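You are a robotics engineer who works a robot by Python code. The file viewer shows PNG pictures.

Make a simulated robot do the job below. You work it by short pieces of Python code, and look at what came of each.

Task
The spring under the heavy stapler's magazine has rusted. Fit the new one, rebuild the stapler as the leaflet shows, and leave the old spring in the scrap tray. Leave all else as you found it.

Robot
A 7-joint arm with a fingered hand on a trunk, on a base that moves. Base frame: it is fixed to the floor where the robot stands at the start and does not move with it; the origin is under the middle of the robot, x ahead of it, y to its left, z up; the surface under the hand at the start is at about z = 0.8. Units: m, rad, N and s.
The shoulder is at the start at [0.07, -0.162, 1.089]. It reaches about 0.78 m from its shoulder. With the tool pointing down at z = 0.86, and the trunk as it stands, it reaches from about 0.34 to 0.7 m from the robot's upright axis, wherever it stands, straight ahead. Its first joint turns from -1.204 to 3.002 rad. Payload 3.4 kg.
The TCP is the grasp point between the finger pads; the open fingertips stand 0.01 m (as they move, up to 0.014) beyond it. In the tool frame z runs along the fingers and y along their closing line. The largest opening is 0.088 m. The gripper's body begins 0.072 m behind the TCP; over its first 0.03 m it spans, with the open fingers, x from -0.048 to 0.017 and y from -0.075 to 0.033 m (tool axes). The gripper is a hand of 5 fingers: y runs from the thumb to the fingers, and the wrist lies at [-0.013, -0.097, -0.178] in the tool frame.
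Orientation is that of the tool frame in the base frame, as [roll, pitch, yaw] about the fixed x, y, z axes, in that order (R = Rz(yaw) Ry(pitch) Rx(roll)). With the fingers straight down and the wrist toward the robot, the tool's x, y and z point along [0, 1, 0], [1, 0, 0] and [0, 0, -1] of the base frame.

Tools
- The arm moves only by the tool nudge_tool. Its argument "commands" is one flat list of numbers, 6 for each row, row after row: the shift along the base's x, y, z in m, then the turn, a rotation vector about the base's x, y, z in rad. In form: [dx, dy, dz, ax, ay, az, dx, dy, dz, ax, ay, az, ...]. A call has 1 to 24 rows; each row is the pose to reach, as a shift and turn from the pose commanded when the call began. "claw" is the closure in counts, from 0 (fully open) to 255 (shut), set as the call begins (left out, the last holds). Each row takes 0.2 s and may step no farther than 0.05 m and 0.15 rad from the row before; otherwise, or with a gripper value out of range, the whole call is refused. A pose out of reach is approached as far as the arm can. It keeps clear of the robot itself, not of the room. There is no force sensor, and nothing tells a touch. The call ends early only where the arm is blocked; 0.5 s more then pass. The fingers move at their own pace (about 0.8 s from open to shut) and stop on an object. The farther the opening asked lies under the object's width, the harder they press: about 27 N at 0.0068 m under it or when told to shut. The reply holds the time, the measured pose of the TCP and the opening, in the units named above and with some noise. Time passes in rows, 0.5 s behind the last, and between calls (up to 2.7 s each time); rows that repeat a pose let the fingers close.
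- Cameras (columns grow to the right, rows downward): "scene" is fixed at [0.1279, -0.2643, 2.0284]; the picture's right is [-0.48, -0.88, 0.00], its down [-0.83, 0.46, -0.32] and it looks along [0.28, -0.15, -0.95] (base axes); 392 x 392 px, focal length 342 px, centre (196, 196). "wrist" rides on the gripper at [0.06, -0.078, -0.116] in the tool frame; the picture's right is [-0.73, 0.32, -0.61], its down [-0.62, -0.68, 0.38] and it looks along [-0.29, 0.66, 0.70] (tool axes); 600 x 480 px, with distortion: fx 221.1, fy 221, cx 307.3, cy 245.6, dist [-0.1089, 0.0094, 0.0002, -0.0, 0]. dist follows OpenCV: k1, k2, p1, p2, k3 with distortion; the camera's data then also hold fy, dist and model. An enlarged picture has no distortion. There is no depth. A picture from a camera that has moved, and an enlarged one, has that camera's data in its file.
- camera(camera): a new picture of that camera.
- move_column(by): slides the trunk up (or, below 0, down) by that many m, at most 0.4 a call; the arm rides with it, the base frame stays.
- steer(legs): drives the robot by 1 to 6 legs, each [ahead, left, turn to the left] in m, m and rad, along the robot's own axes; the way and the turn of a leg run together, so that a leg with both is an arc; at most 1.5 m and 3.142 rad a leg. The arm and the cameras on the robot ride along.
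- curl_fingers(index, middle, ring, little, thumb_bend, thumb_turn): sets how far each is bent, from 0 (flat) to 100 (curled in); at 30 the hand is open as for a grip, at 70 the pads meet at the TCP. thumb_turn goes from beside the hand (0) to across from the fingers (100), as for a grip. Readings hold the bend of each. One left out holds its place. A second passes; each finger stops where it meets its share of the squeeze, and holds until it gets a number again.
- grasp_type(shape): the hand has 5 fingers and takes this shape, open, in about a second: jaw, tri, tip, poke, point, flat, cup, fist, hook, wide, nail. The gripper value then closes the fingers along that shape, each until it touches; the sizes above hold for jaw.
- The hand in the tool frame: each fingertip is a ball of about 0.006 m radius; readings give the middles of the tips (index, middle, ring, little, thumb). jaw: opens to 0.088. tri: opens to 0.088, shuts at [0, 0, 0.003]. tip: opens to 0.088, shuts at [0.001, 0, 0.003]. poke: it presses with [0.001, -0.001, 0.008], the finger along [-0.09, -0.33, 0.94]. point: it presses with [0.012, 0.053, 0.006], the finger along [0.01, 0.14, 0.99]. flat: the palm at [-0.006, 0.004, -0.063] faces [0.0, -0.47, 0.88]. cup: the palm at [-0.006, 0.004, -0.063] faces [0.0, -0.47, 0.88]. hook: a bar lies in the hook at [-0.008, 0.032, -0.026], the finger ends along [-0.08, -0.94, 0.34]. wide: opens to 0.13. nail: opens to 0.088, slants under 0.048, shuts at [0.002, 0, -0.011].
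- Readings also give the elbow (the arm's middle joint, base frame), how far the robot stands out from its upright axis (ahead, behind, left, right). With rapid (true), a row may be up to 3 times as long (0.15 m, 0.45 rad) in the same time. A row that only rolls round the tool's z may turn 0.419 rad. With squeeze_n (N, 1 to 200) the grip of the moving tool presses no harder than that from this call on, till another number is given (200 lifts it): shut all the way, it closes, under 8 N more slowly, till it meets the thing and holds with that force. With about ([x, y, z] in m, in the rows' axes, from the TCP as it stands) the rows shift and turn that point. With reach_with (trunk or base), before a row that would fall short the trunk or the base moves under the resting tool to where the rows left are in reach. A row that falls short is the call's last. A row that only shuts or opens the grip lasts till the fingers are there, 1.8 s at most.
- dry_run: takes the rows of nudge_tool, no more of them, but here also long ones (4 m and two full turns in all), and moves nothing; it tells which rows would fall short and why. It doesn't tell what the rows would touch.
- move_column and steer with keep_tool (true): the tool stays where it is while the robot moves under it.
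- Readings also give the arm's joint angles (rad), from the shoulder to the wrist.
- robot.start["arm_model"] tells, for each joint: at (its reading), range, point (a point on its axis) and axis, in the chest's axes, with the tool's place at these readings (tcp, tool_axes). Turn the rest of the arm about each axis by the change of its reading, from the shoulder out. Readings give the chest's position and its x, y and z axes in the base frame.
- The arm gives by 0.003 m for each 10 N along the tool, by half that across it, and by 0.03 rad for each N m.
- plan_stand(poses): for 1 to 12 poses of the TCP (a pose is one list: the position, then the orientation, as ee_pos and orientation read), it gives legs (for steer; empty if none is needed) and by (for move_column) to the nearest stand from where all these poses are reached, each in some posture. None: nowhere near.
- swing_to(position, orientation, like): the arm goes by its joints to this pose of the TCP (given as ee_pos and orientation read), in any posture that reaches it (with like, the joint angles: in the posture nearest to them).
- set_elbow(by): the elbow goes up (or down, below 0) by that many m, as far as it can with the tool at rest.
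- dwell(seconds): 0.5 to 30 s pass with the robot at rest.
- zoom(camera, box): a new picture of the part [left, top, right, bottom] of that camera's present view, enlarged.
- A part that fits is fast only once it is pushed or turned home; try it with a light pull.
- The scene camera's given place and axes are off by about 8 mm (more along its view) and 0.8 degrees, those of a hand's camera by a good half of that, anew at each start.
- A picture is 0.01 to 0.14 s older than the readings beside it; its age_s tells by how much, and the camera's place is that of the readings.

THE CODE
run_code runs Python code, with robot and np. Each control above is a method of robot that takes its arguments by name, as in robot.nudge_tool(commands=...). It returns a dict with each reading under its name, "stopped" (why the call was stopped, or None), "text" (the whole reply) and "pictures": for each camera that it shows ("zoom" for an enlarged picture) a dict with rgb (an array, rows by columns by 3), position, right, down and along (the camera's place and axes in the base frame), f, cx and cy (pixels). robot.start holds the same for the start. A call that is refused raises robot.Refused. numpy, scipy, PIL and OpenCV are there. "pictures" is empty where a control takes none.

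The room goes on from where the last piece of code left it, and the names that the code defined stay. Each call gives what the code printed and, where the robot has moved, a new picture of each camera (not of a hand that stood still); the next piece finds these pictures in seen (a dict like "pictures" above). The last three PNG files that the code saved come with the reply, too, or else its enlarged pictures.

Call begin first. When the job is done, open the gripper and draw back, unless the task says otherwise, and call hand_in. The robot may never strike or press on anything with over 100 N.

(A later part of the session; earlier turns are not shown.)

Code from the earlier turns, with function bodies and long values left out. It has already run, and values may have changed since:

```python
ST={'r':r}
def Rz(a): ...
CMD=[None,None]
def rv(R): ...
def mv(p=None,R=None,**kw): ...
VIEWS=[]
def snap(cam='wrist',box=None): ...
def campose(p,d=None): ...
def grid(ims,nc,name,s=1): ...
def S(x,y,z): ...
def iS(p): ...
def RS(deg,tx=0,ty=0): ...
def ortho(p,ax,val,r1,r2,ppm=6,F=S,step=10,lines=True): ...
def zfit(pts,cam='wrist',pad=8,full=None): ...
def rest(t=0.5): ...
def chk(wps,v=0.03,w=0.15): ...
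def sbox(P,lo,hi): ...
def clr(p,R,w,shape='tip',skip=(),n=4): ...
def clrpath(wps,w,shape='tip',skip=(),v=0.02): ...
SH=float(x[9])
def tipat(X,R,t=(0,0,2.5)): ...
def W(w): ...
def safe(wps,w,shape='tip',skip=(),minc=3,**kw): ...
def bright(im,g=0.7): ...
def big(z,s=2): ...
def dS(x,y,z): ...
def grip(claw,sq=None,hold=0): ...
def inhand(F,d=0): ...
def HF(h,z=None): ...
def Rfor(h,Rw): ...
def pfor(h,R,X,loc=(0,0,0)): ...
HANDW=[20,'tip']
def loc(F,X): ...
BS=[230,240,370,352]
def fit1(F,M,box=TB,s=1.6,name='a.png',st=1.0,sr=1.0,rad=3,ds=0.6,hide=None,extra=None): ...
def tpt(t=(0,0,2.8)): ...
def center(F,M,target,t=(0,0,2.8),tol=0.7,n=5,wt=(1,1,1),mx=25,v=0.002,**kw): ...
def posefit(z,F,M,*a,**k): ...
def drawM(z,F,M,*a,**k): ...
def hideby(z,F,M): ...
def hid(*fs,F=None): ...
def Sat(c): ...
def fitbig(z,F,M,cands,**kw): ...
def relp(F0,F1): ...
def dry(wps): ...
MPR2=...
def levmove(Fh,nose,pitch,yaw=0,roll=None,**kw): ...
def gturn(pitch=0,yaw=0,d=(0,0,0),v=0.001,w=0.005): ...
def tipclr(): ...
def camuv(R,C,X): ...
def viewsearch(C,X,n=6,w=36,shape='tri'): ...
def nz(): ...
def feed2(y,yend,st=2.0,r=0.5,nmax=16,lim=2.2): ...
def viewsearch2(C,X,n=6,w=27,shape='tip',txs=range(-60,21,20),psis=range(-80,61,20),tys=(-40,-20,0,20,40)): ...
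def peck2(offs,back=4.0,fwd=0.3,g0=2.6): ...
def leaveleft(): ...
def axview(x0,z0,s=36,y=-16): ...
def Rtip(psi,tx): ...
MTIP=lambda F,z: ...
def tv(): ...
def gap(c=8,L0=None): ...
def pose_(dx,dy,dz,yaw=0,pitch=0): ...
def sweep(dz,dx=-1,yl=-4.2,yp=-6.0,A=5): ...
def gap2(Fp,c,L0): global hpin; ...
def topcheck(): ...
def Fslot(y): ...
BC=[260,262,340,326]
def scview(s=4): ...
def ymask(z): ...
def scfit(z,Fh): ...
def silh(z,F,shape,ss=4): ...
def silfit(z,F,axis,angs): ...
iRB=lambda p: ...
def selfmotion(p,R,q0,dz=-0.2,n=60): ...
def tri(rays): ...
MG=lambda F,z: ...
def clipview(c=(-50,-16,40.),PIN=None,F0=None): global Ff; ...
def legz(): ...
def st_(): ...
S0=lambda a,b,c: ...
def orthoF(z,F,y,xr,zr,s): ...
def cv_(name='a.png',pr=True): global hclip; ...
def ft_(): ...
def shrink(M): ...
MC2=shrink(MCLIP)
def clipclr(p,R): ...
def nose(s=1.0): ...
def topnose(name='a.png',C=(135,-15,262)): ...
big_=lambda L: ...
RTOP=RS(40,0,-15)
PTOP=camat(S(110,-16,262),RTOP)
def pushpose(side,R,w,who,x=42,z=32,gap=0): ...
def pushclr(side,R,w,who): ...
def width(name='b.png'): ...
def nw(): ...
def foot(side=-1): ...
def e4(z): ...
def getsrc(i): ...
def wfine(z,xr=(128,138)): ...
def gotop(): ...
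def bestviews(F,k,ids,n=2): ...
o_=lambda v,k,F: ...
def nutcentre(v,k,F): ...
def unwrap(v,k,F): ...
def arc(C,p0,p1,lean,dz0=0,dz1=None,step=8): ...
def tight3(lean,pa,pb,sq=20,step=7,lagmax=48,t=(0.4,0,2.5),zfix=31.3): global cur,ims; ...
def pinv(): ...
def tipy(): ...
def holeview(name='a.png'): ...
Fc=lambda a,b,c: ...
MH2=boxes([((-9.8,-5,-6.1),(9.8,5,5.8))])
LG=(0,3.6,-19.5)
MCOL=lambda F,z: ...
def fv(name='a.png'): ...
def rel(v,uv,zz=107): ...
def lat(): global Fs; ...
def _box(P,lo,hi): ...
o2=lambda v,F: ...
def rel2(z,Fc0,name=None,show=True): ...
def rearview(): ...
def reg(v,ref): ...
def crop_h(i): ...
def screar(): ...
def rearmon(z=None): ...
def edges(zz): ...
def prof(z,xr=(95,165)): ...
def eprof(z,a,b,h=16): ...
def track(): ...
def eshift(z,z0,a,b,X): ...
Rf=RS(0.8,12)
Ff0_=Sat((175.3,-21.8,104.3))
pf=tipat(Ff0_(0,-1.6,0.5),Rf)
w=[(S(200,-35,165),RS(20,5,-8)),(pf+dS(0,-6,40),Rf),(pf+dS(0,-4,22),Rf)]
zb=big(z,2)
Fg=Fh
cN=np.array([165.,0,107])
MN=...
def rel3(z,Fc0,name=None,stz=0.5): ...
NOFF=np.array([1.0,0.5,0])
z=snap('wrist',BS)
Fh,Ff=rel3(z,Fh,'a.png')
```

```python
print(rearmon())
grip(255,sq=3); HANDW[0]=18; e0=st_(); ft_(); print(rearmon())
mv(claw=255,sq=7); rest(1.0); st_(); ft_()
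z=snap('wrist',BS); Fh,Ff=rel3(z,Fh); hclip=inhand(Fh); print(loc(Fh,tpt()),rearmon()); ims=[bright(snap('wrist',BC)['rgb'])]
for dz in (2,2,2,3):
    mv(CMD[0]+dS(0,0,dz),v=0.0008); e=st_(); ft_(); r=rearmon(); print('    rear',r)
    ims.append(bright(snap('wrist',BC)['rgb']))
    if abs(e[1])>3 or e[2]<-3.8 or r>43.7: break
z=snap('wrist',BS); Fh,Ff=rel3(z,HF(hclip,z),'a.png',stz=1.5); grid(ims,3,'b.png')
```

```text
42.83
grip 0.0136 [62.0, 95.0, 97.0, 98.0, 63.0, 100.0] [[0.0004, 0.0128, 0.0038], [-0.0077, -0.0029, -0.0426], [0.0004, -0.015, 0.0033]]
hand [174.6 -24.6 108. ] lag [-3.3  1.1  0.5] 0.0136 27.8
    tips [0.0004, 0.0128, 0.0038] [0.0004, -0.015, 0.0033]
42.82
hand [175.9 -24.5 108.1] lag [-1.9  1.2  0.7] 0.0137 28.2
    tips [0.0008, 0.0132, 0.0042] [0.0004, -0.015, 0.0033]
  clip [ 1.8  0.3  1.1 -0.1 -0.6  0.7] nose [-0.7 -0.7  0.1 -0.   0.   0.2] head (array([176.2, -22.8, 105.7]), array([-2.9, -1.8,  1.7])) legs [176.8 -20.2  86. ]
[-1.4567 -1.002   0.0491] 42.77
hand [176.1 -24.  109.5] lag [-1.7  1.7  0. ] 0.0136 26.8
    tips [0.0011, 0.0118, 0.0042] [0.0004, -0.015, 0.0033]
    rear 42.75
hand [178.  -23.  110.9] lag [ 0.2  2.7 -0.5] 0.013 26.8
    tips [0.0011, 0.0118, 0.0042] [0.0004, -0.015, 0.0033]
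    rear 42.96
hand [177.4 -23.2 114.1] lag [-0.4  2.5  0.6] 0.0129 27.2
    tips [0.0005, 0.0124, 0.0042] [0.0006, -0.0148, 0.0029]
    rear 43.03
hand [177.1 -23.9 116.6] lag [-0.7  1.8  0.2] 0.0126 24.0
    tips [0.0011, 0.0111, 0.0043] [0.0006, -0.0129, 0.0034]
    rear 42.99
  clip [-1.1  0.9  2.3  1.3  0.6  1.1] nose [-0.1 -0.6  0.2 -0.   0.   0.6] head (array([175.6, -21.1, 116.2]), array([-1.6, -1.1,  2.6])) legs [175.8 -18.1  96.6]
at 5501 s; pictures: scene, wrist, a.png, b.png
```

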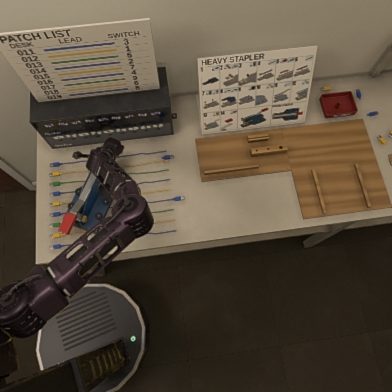

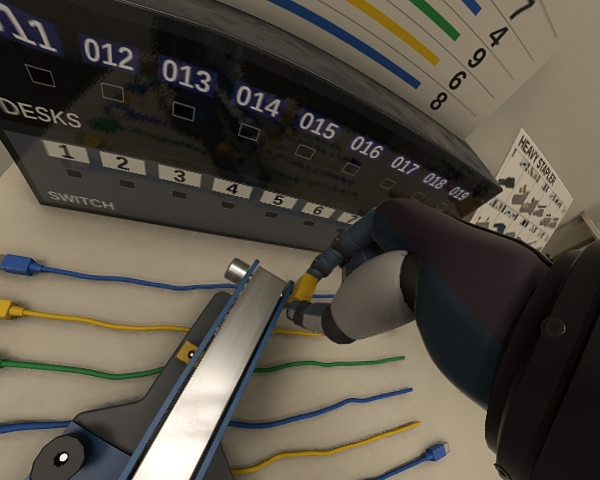

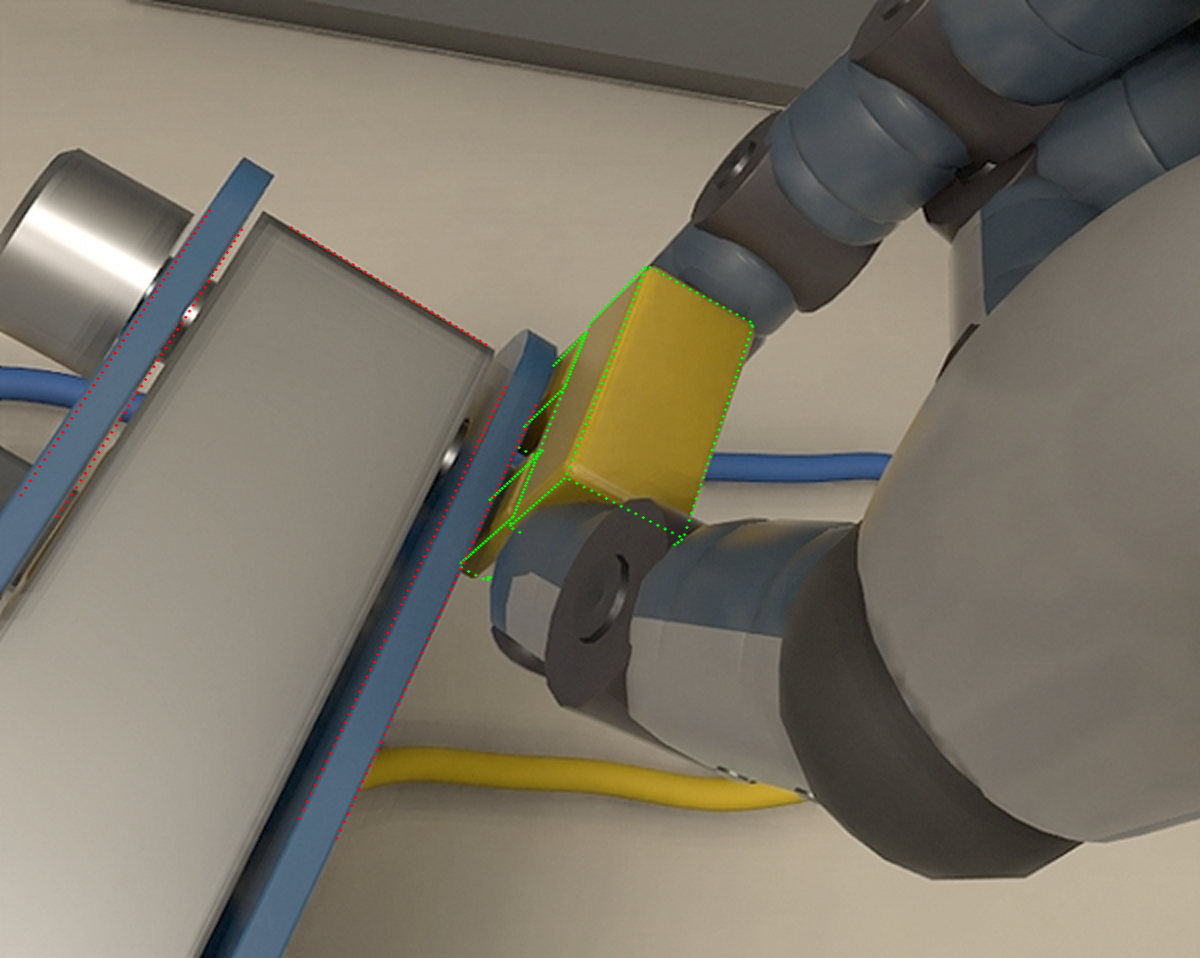

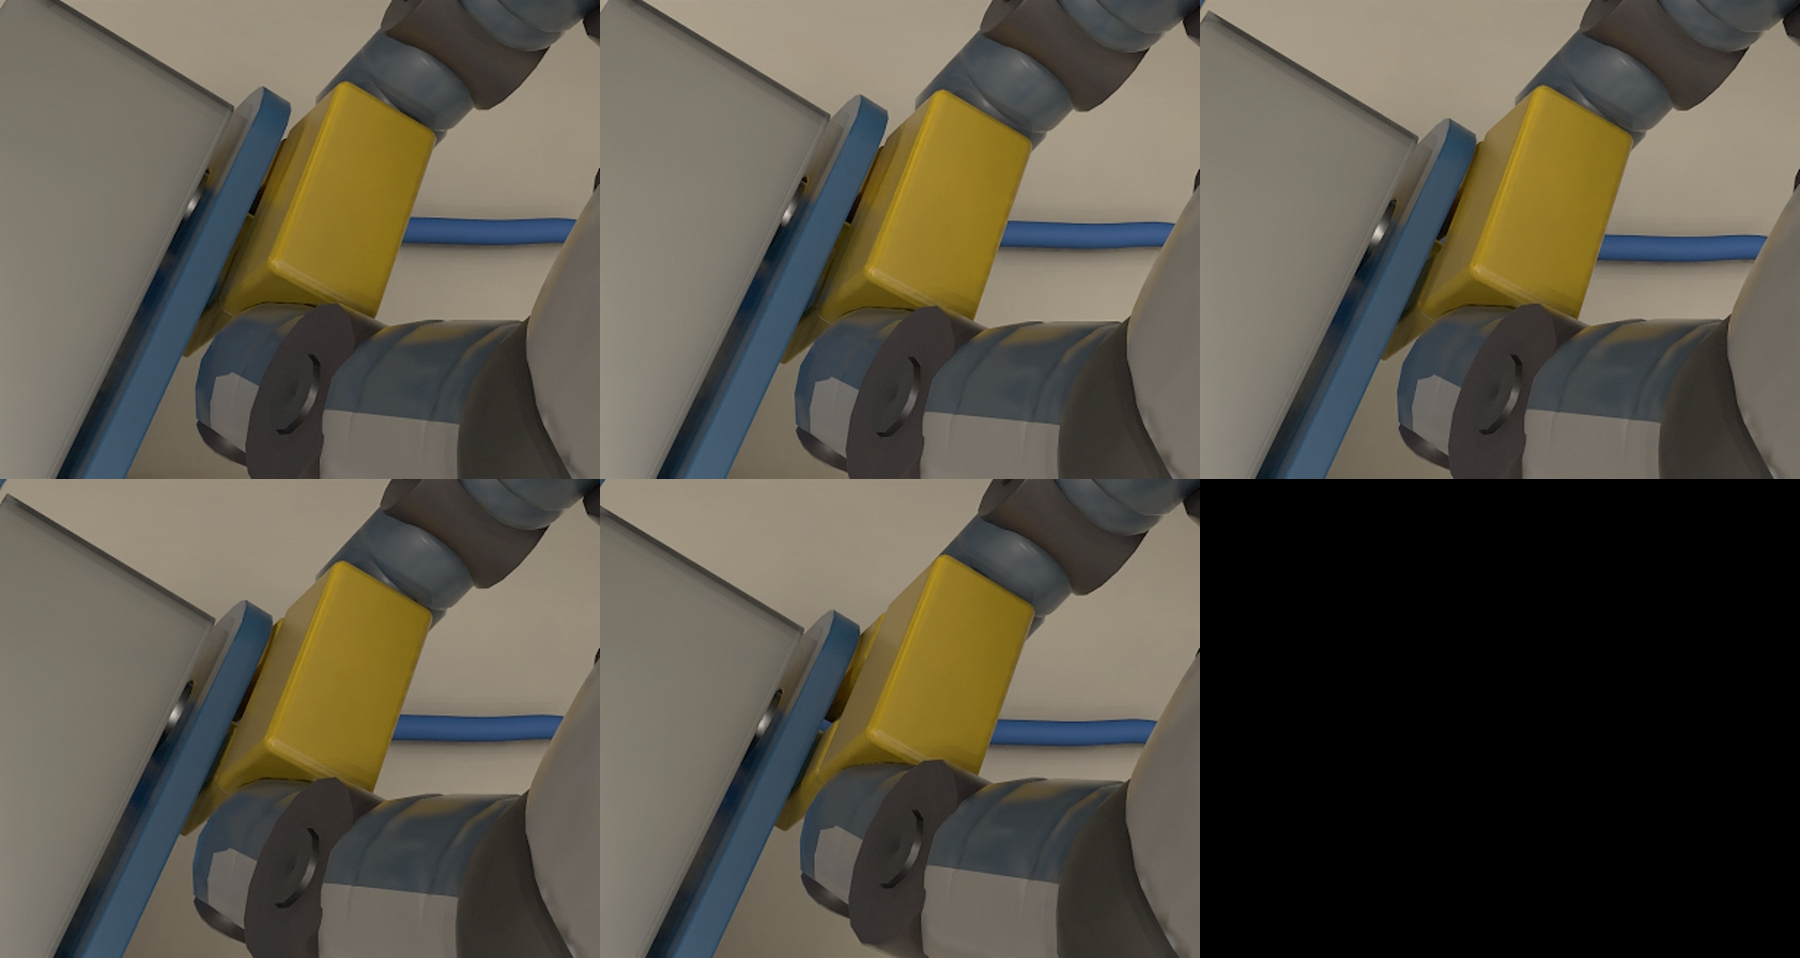

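```python
hclip=inhand(Fh)
for d in ((0,-0.7,4),(0,-0.5,4),(0,0,4.5)):
    mv(CMD[0]+dS(*d),v=0.0012); e=st_(); print('    rear',rearmon())
rest(1.0); z=snap('wrist',BS); Fh,Ff=rel3(z,HF(hclip,z),'a.png'); ft_()
z=zfit([S(160,34,96),S(190,34,96),S(160,-30,96),S(190,-30,96)],pad=3); print(iS(campose(z)[0]),wfine(z,(150,160)))
grid([ortho(z,'z',107,(150,192),(-32,34),14,step=2)],1,'b.png')
```

```text
hand [176.4 -24.3 119.4] lag [-1.5  2.1 -1.1] 0.0117 25.0
    rear 42.99
hand [176.  -24.8 123.5] lag [-1.9  2.2 -0.9] 0.0117 25.0
    rear 42.96
hand [175.7 -23.6 128.1] lag [-2.1  3.3 -0.9] 0.0122 24.0
    rear 43.0
  clip [-0.7 -0.1  0.5 -0.4 -0.1  0.8] nose [-2.3  0.2  0.1 -0.   0.   0.2] head (array([175.9, -21.6, 127.6]), array([-2. , -1.1,  3.6])) legs [176.1 -18.7 108. ]
    tips [0.0013, 0.011, 0.0023] [-0.0002, -0.013, 0.0032]
[101.7695  12.1971 250.3912] [-14.55, -11.59, -11.12, -10.56, -9.5, 12.24, 12.76, 13.06, 13.85, 14.13, 17.05]
at 5505 s; pictures: scene, wrist, a.png, b.png
```

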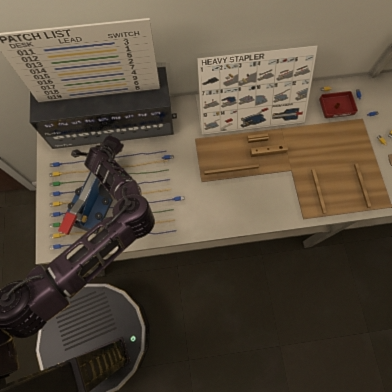

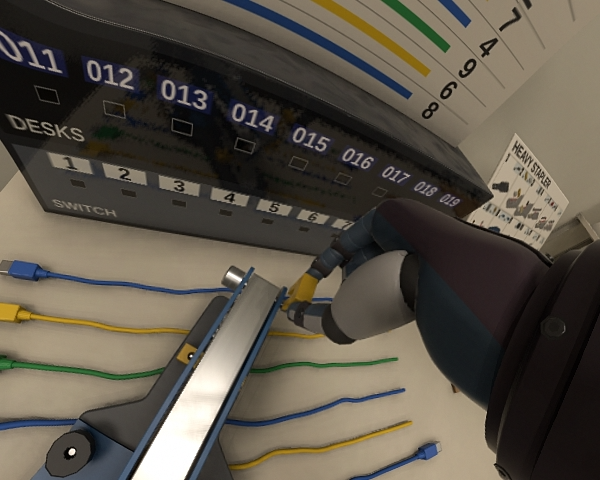

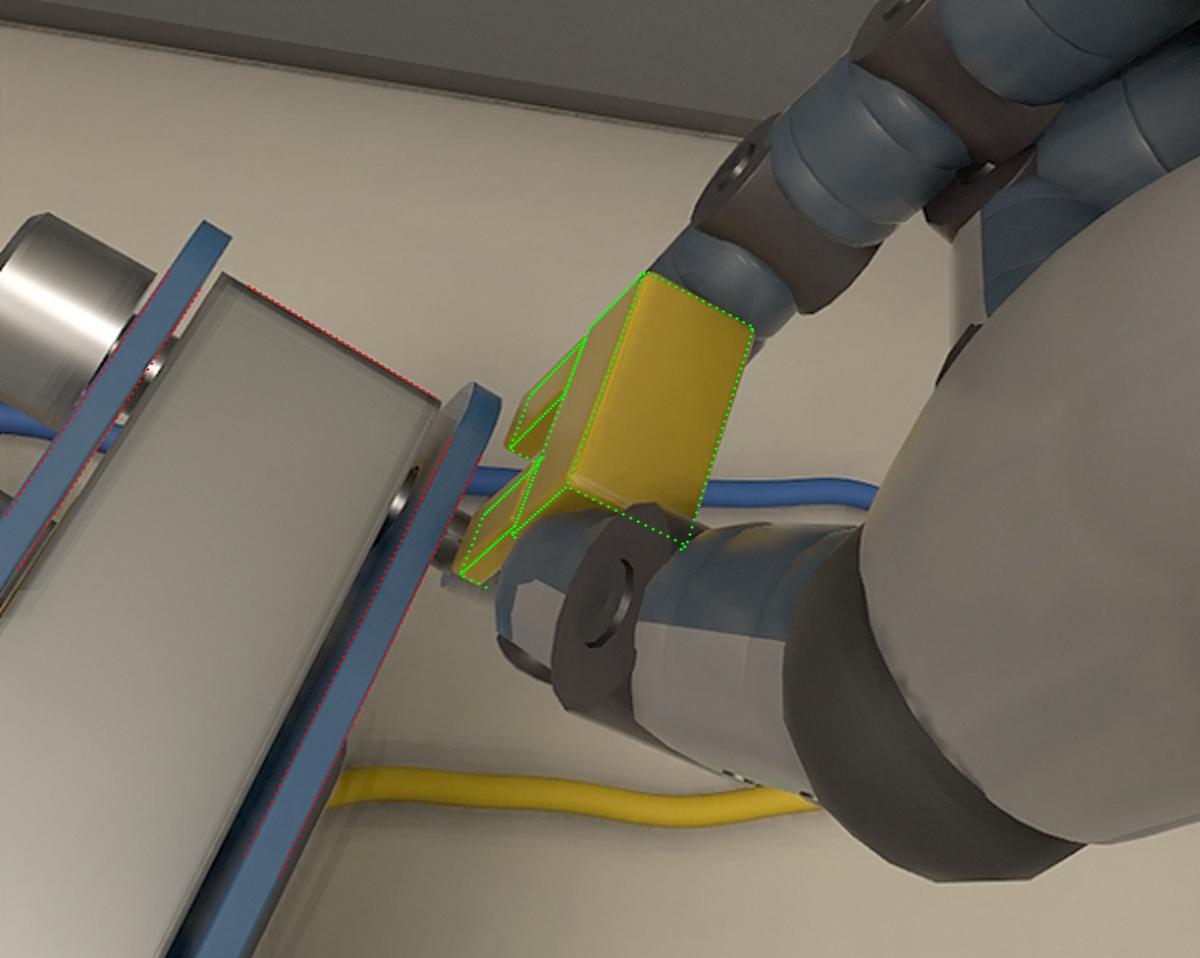

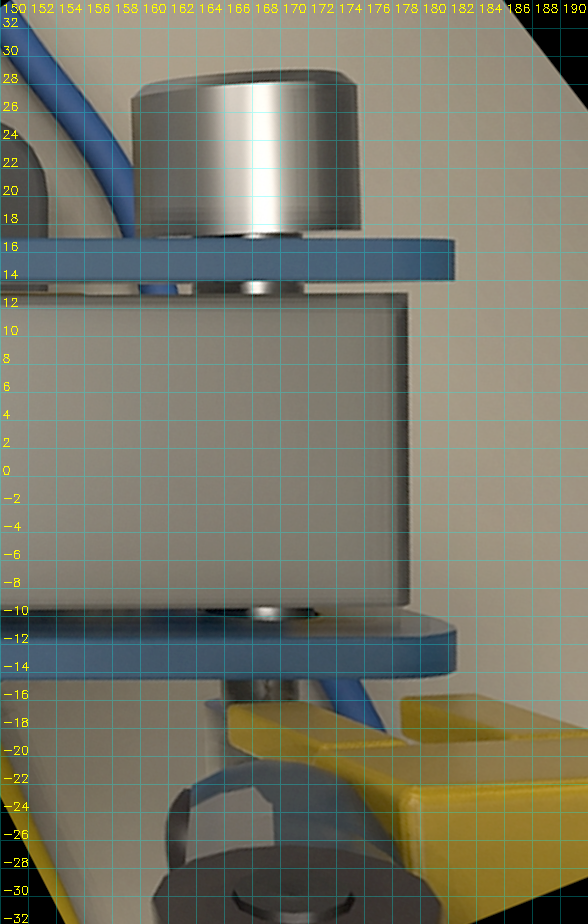

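```python
hclip=inhand(Fh); Pup=CMD[0].copy()
mv(CMD[0]+dS(0,-3,6),v=0.002); mv(CMD[0]+dS(12,-28,0),v=0.006); rest()
z=zfit([S(160,34,96),S(190,34,96),S(160,-30,96),S(190,-30,96)],pad=3); print(iS(campose(z)[0]),wfine(z,(150,160)))
grid([ortho(z,'z',107,(160,192),(-32,34),16,step=2),ortho(z,'z',94.3,(160,192),(-32,34),16,step=2)],2,'a.png'); print(rearmon())
```

```text
[113.4671 -19.4023 255.9892] [-15.0, -14.29, -11.29, -10.85, -10.05, 11.64, 12.38, 13.06, 13.74, 14.27, 17.26]
42.96
at 5508 s; pictures: scene, wrist, a.png
```

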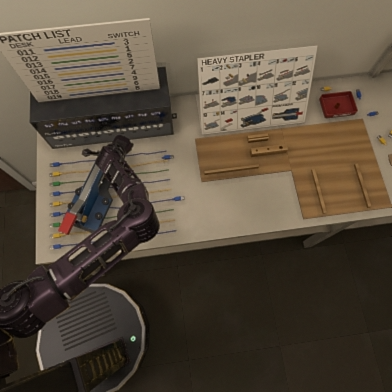

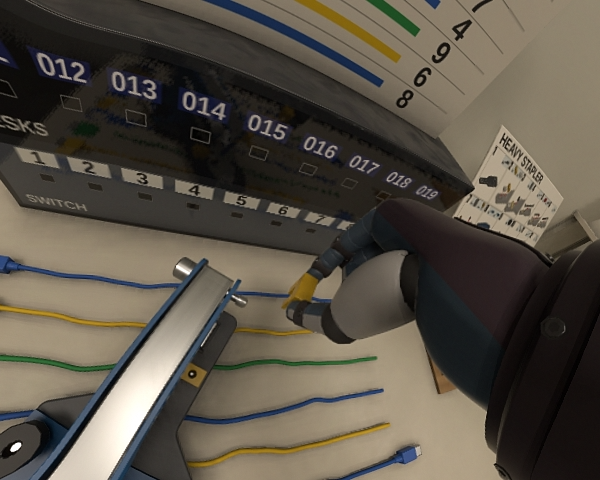

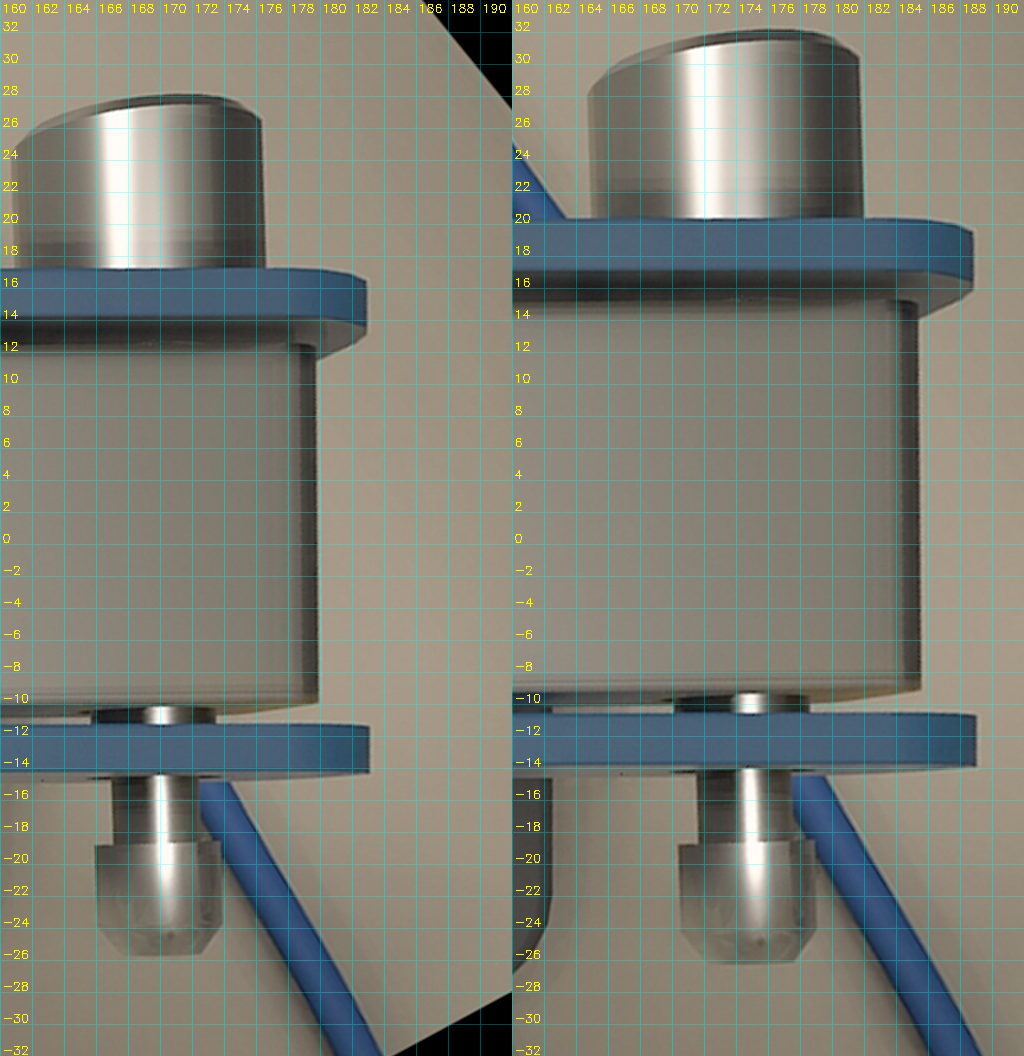

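```python
F2=fit1(HF(hclip,snap()),MC2,box=BC,name='b.png',st=0.7,sr=3,rad=1.5,s=1.6,ds=0.3); print(ST['fit'],relp(S,F2)); hclip=inhand(F2)
Rs=Rfor(hclip,Rz(SH+np.radians(1.2))); print(np.degrees(rv(Rs@CMD[1].T)).round(1))
def rel4(name='a.png'):
    z=snap('wrist',BS); ST['z']=z; hp=hid(lambda P:sbox(P,(100,-14.5,80),(185,17,107.3)))
    Fh,xh=posefit(z,HF(hclip,z),MC2,(0.6,0.6,0.3),(1.5,1,1.5),rad=1.5,ds=0.3,hide=hp); hd=hideby(z,Fh,MC2)
    F1,x1=posefit(z,Sat(cN+NOFF),MN,(2,2,0.1),(0.05,0.05,0.5),rad=2.0,ds=0.7,hide=hd); Ff=lambda a,b,d:F1(a-cN[0],b-cN[1],d-cN[2])
    zb=big(z,2); drawM(zb,Fh,MC2,hide=hp); drawM(zb,F1,MN,(255,0,0),hd); ST['zb']=zb
    if name: grid([zb['rgb']],1,name)
    print('  clip',xh.round(1),'nose',x1.round(1),'head',relp(Ff,Fh),'legs',loc(Ff,Fh(*LG)).round(1)); return Fh,Ff
NOFF=np.array([-0.7,0.5,0]); MN['L']=[(np.array(a,float)-cN,np.array(b,float)-cN) for a,b in [((140,-12.2,107),(178,-12.2,107)),((140,-15.2,107),(178,-15.2,107)),((150,13.35,107),(178,13.35,107)),((150,16.35,107),(178,16.35,107)),((182.3,-10,103.5),(182.3,10,103.5))]]
safe([(pfor(hclip,Rs,S(175,-30,114),LG),Rs),(pfor(hclip,Rs,S(175,-20.5,112),LG),Rs)],18,v=0.005); rest(); Fh,Ff=rel4()
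```

```text
[-0.   0.4  0.4  1.8  0.4 -2.8] (array([186.4, -51.9, 133.7]), array([-0.2, -0.7,  1.2]))
[0.6 0.4 0.1]
  clip [-0.1 -0.2  0.2 -0.4  0.2 -0.1] nose [ 1.6 -1.   0.1 -0.  -0.   0.4] head (array([171.8, -22.2, 132.2]), array([-0.3,  0.1,  0.6])) legs [171.8 -18.7 112.7]
at 5511 s; pictures: scene, wrist, b.png, a.png
```

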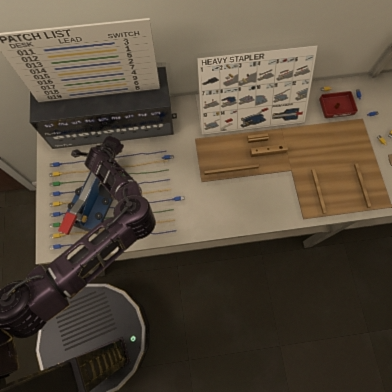

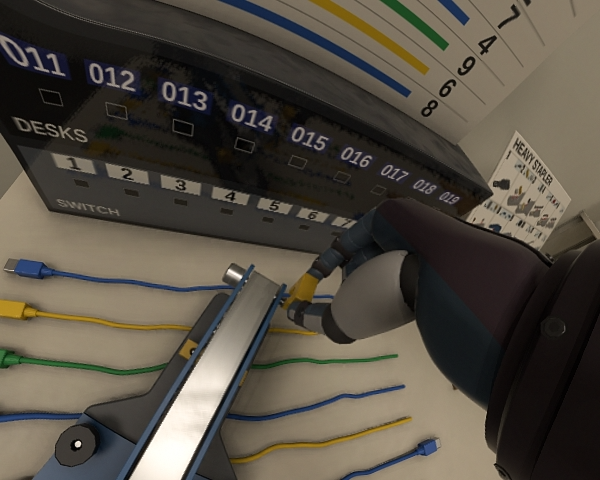

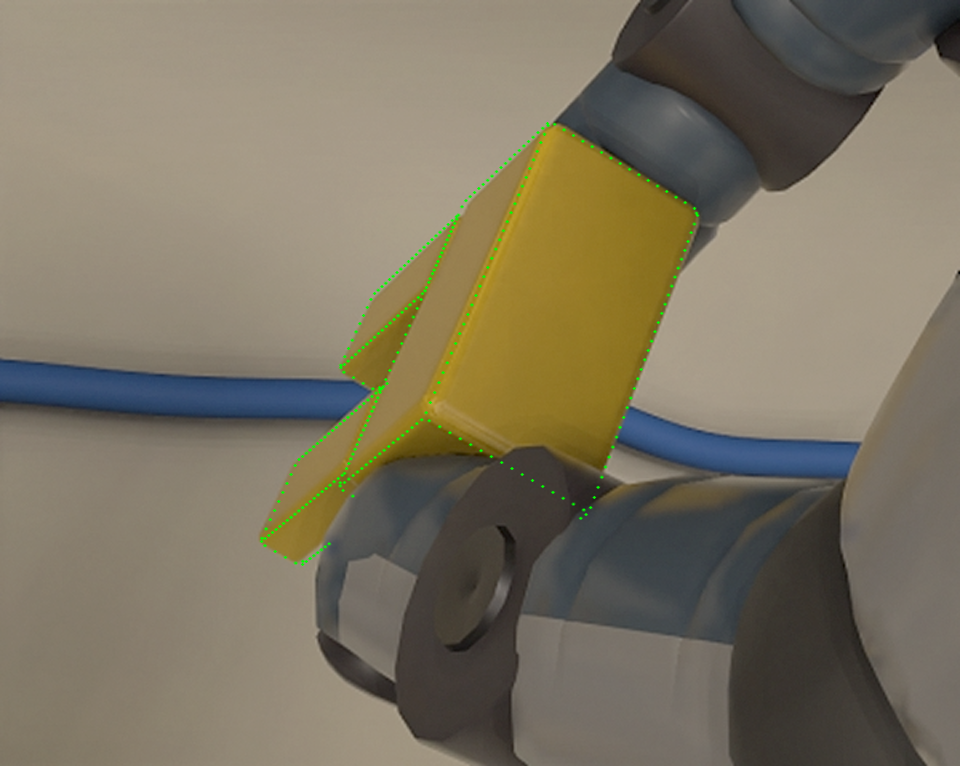

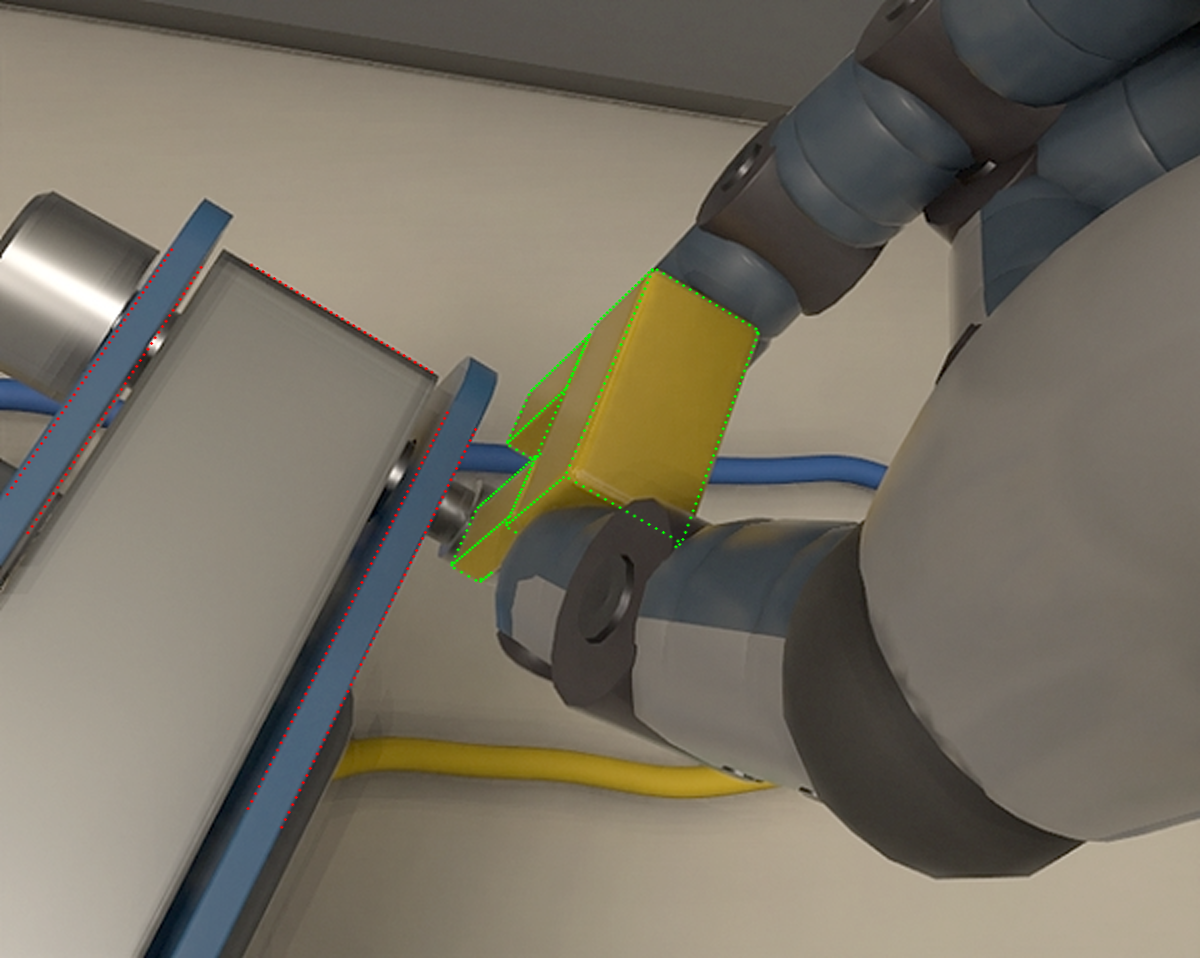

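```python
mv(CMD[0]+dS(3.3,0,-4),v=0.0012); Fh,Ff=rel4(None)
d=np.array([175.5,-18.3,101.5])-loc(Ff,Fh(*LG)); mv(CMD[0]+dS(d[0]*0.7,d[1]*0.7,d[2]),v=0.001)
for i in range(5):
    Fh,Ff=rel4(); d=np.array([175.5,-17.4])-loc(Ff,Fh(*LG))[:2]
    if abs(d[0])<0.5 and abs(d[1])<0.35 or i==4: break
    mv(CMD[0]+dS(d[0]*0.7,d[1]*0.7,-0.3),v=0.0006)
st_(); print(rearmon())
```

```text
clip [-0.1 -0.2  0.3 -0.5  0.2 -0.1] nose [ 0.6 -0.7  0.  -0.   0.   0.2] head (array([177.3, -21.7, 126. ]), array([-0.4,  0.3,  0.9])) legs [177.1 -18.3 106.5]
  clip [-0.1 -0.2  0.2 -0.5  0.  -0. ] nose [ 0.7 -1.   0.  -0.   0.   0.1] head (array([176.7, -22.3, 121.2]), array([-0.3, -0.1,  0.9])) legs [176.7 -18.8 101.7]
  clip [-0.1 -0.2  0.2 -0.5 -0.   0.1] nose [ 0.7 -1.  -0.   0.   0.   0. ] head (array([176.6, -22.1, 121.5]), array([-0.3, -0.1,  1.1])) legs [176.6 -18.6 102. ]
  clip [-0.  -0.2  0.2 -0.7 -0.  -0.3] nose [ 1.4 -0.6  0.1 -0.   0.   0.2] head (array([174.5, -21. , 122.1]), array([-0.5, -0. ,  0.6])) legs [174.5 -17.5 102.6]
  clip [-0.  -0.2  0.2 -0.7 -0.1 -0.3] nose [ 1.4 -0.7  0.1 -0.   0.   0.2] head (array([174.5, -20.9, 122. ]), array([-0.6, -0.1,  0.6])) legs [174.4 -17.5 102.5]
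  clip [-0.  -0.2  0.2 -0.7  0.2 -0.3] nose [ 0.9 -1.4  0.  -0.   0.   0.1] head (array([175.6, -20.4, 120.8]), array([-0.5,  0.2,  0.6])) legs [175.5 -17.  101.3]
hand [176.6 -23.6 120.4] lag [-1.   1.4 -0.6] 0.0121 24.1
42.97
at 5517 s; pictures: scene, wrist, a.png
```

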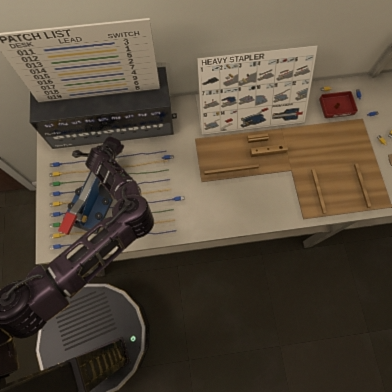

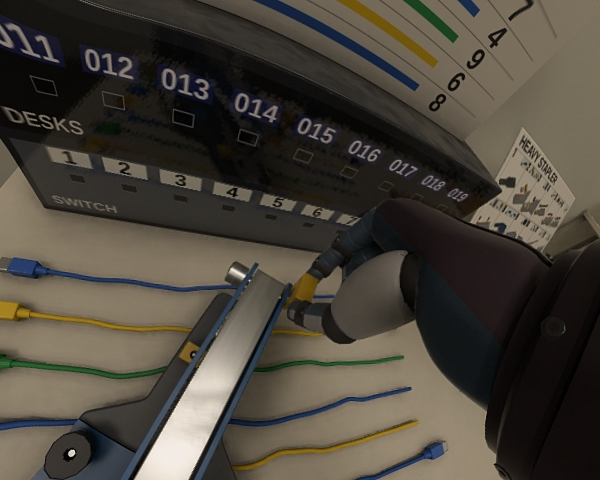

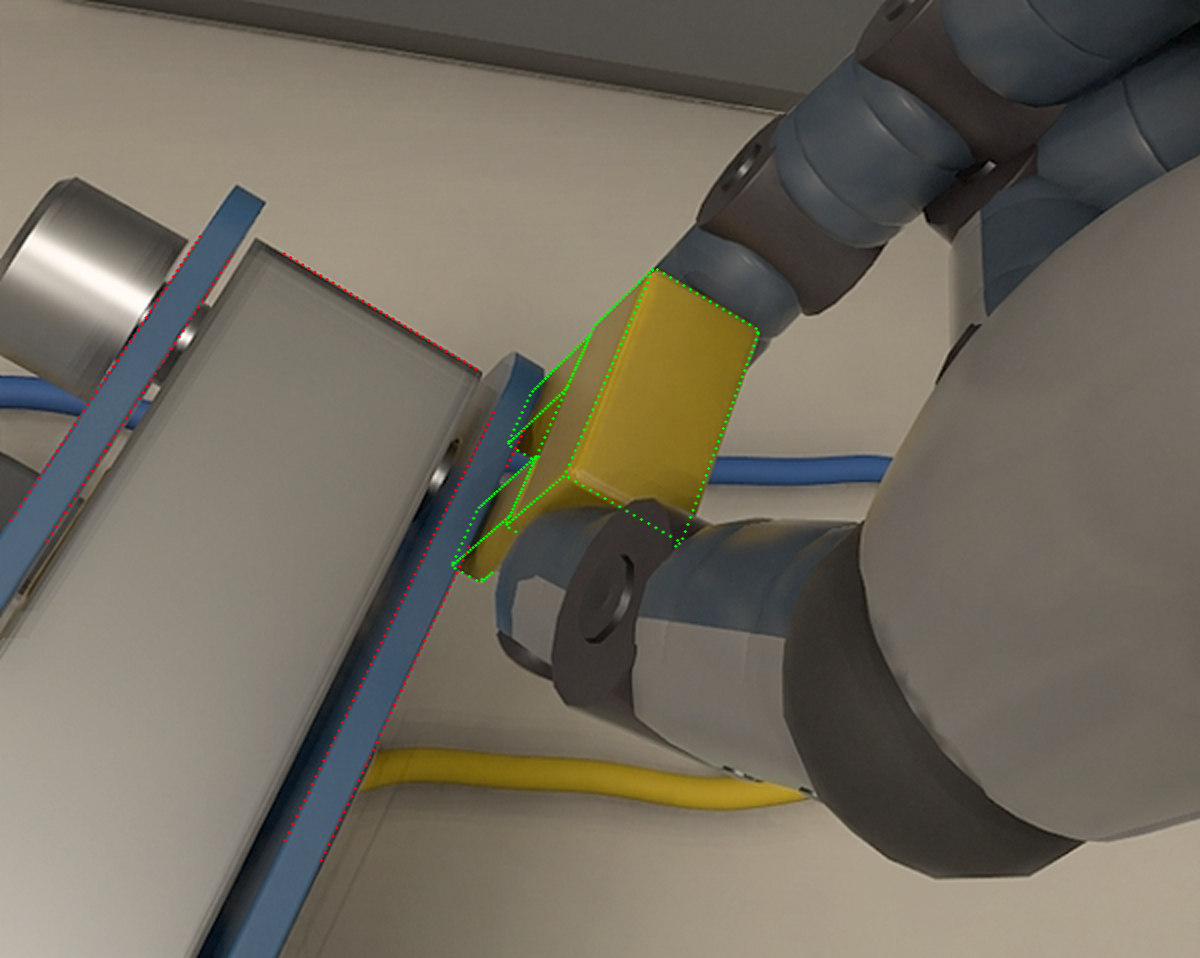

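```python
for i in range(6):
    mv(CMD[0]+dS(0,-0.05,-1.5),v=0.0008); e=st_()
    if e[2]>1.8: break
Fh,Ff=rel4(); print(rearmon())
```

```text
hand [176.3 -23.  120.6] lag [-1.3  2.1  1.1] 0.0121 24.1
hand [176.4 -22.7 118.1] lag [-1.3  2.4  0.2] 0.0121 24.1
hand [176.4 -22.6 117.7] lag [-1.3  2.6  1.2] 0.0121 24.1
hand [175.6 -23.5 115.1] lag [-2.1  1.7  0.1] 0.0121 24.1
hand [177.2 -24.1 112.2] lag [-0.4  1.1 -1.3] 0.0119 22.4
hand [176.6 -24.2 112.7] lag [-1.   1.1  0.7] 0.0119 22.4
  clip [ 0.3 -0.3  0.2 -1.2  0.6  0.1] nose [ 0.6 -1.4  0.  -0.   0.   0.1] head (array([175.9, -21.1, 112.5]), array([-1.1,  0.5,  1. ])) legs [175.6 -17.9  93. ]
42.98
at 5521 s; pictures: scene, wrist, a.png
```

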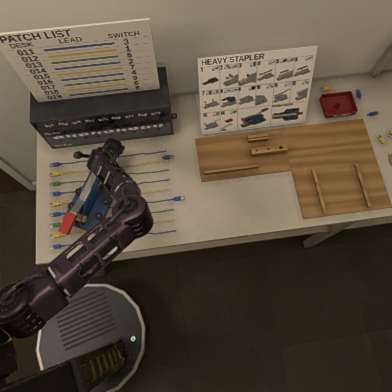

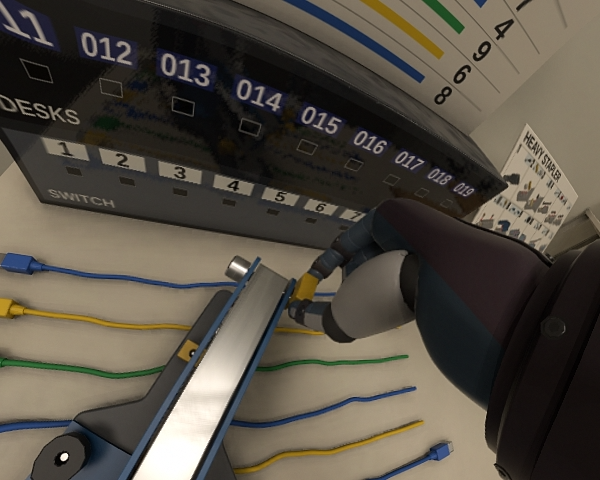

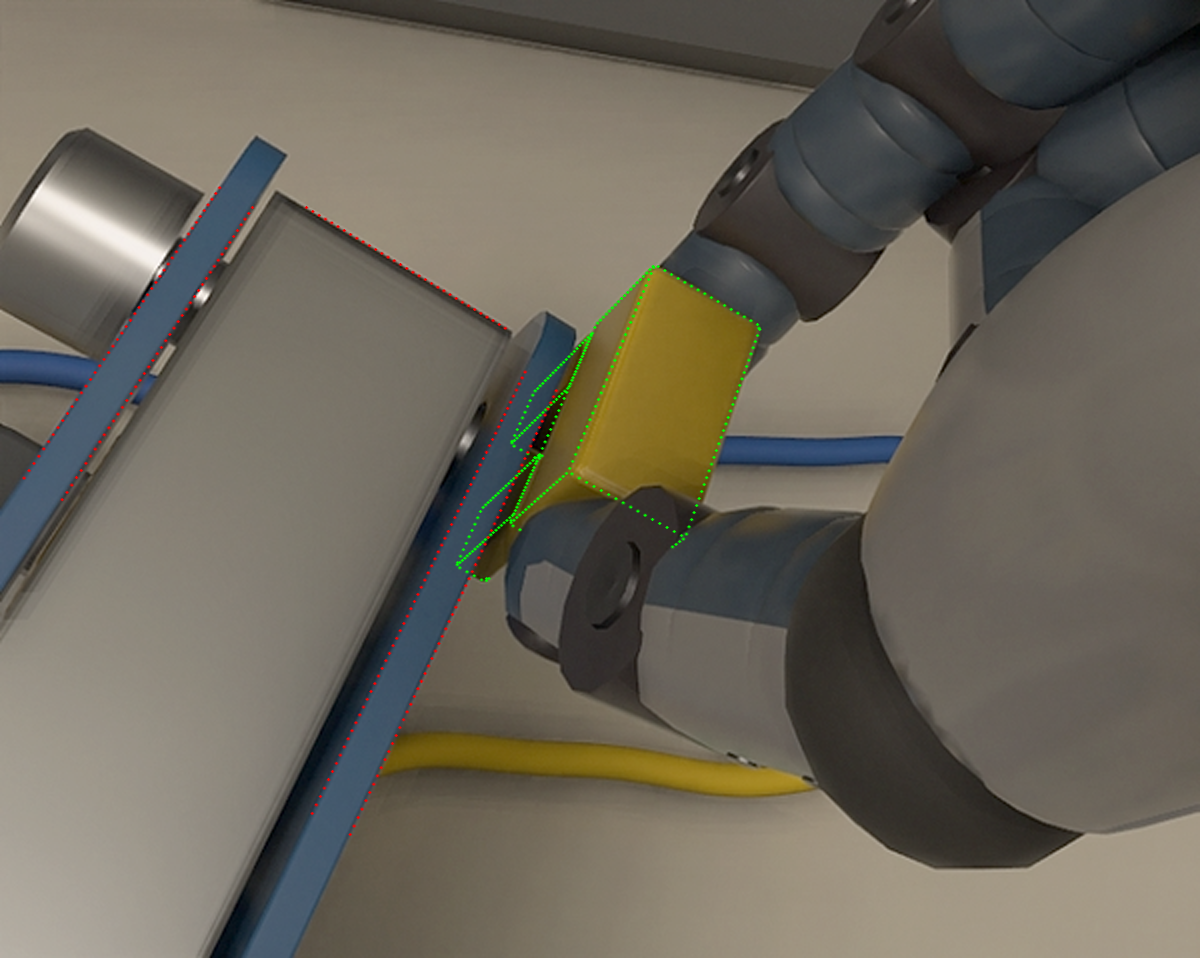

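```python
def headgap():
    z=snap('wrist',[215,238,315,318]); ST['z']=z; im=ortho(z,'z',107,(155,185),(8,32),20,step=2,lines=False); return im
ims=[headgap()]
mv(CMD[0]+dS(0,0,-1.5),v=0.0007); st_()
for i in range(2):
    mv(CMD[0]+dS(0,-0.7,0),v=0.0005); st_(); Fh,Ff=rel4(); ims.append(headgap()); print(rearmon())
grid(ims,3,'b.png')
```

```text
hand [175.6 -23.4 110.7] lag [-2.1  2.   0.2] 0.0119 22.4
hand [175.6 -23.4 110.8] lag [-2.1  2.6  0.3] 0.0119 22.4
  clip [ 0.3 -0.2  0.2 -0.6  1.  -0.4] nose [ 1.1 -0.   0.1 -0.   0.   0.5] head (array([174.9, -20.7, 111.7]), array([-0.5,  0.9,  0.2])) legs [174.6 -17.3  92.1]
42.97
hand [176.3 -24.  109.2] lag [-1.4  2.7 -1.3] 0.0115 21.4
  clip [ 0.5 -0.4  0.1 -0.4 -0.1  1.4] nose [-0.2  0.4 -0.   0.   0.   0.1] head (array([176.3, -21.6, 109.4]), array([-0.2, -0.1,  2.4])) legs [176.1 -18.1  89.9]
42.98
at 5523 s; pictures: scene, wrist, a.png, b.png
```

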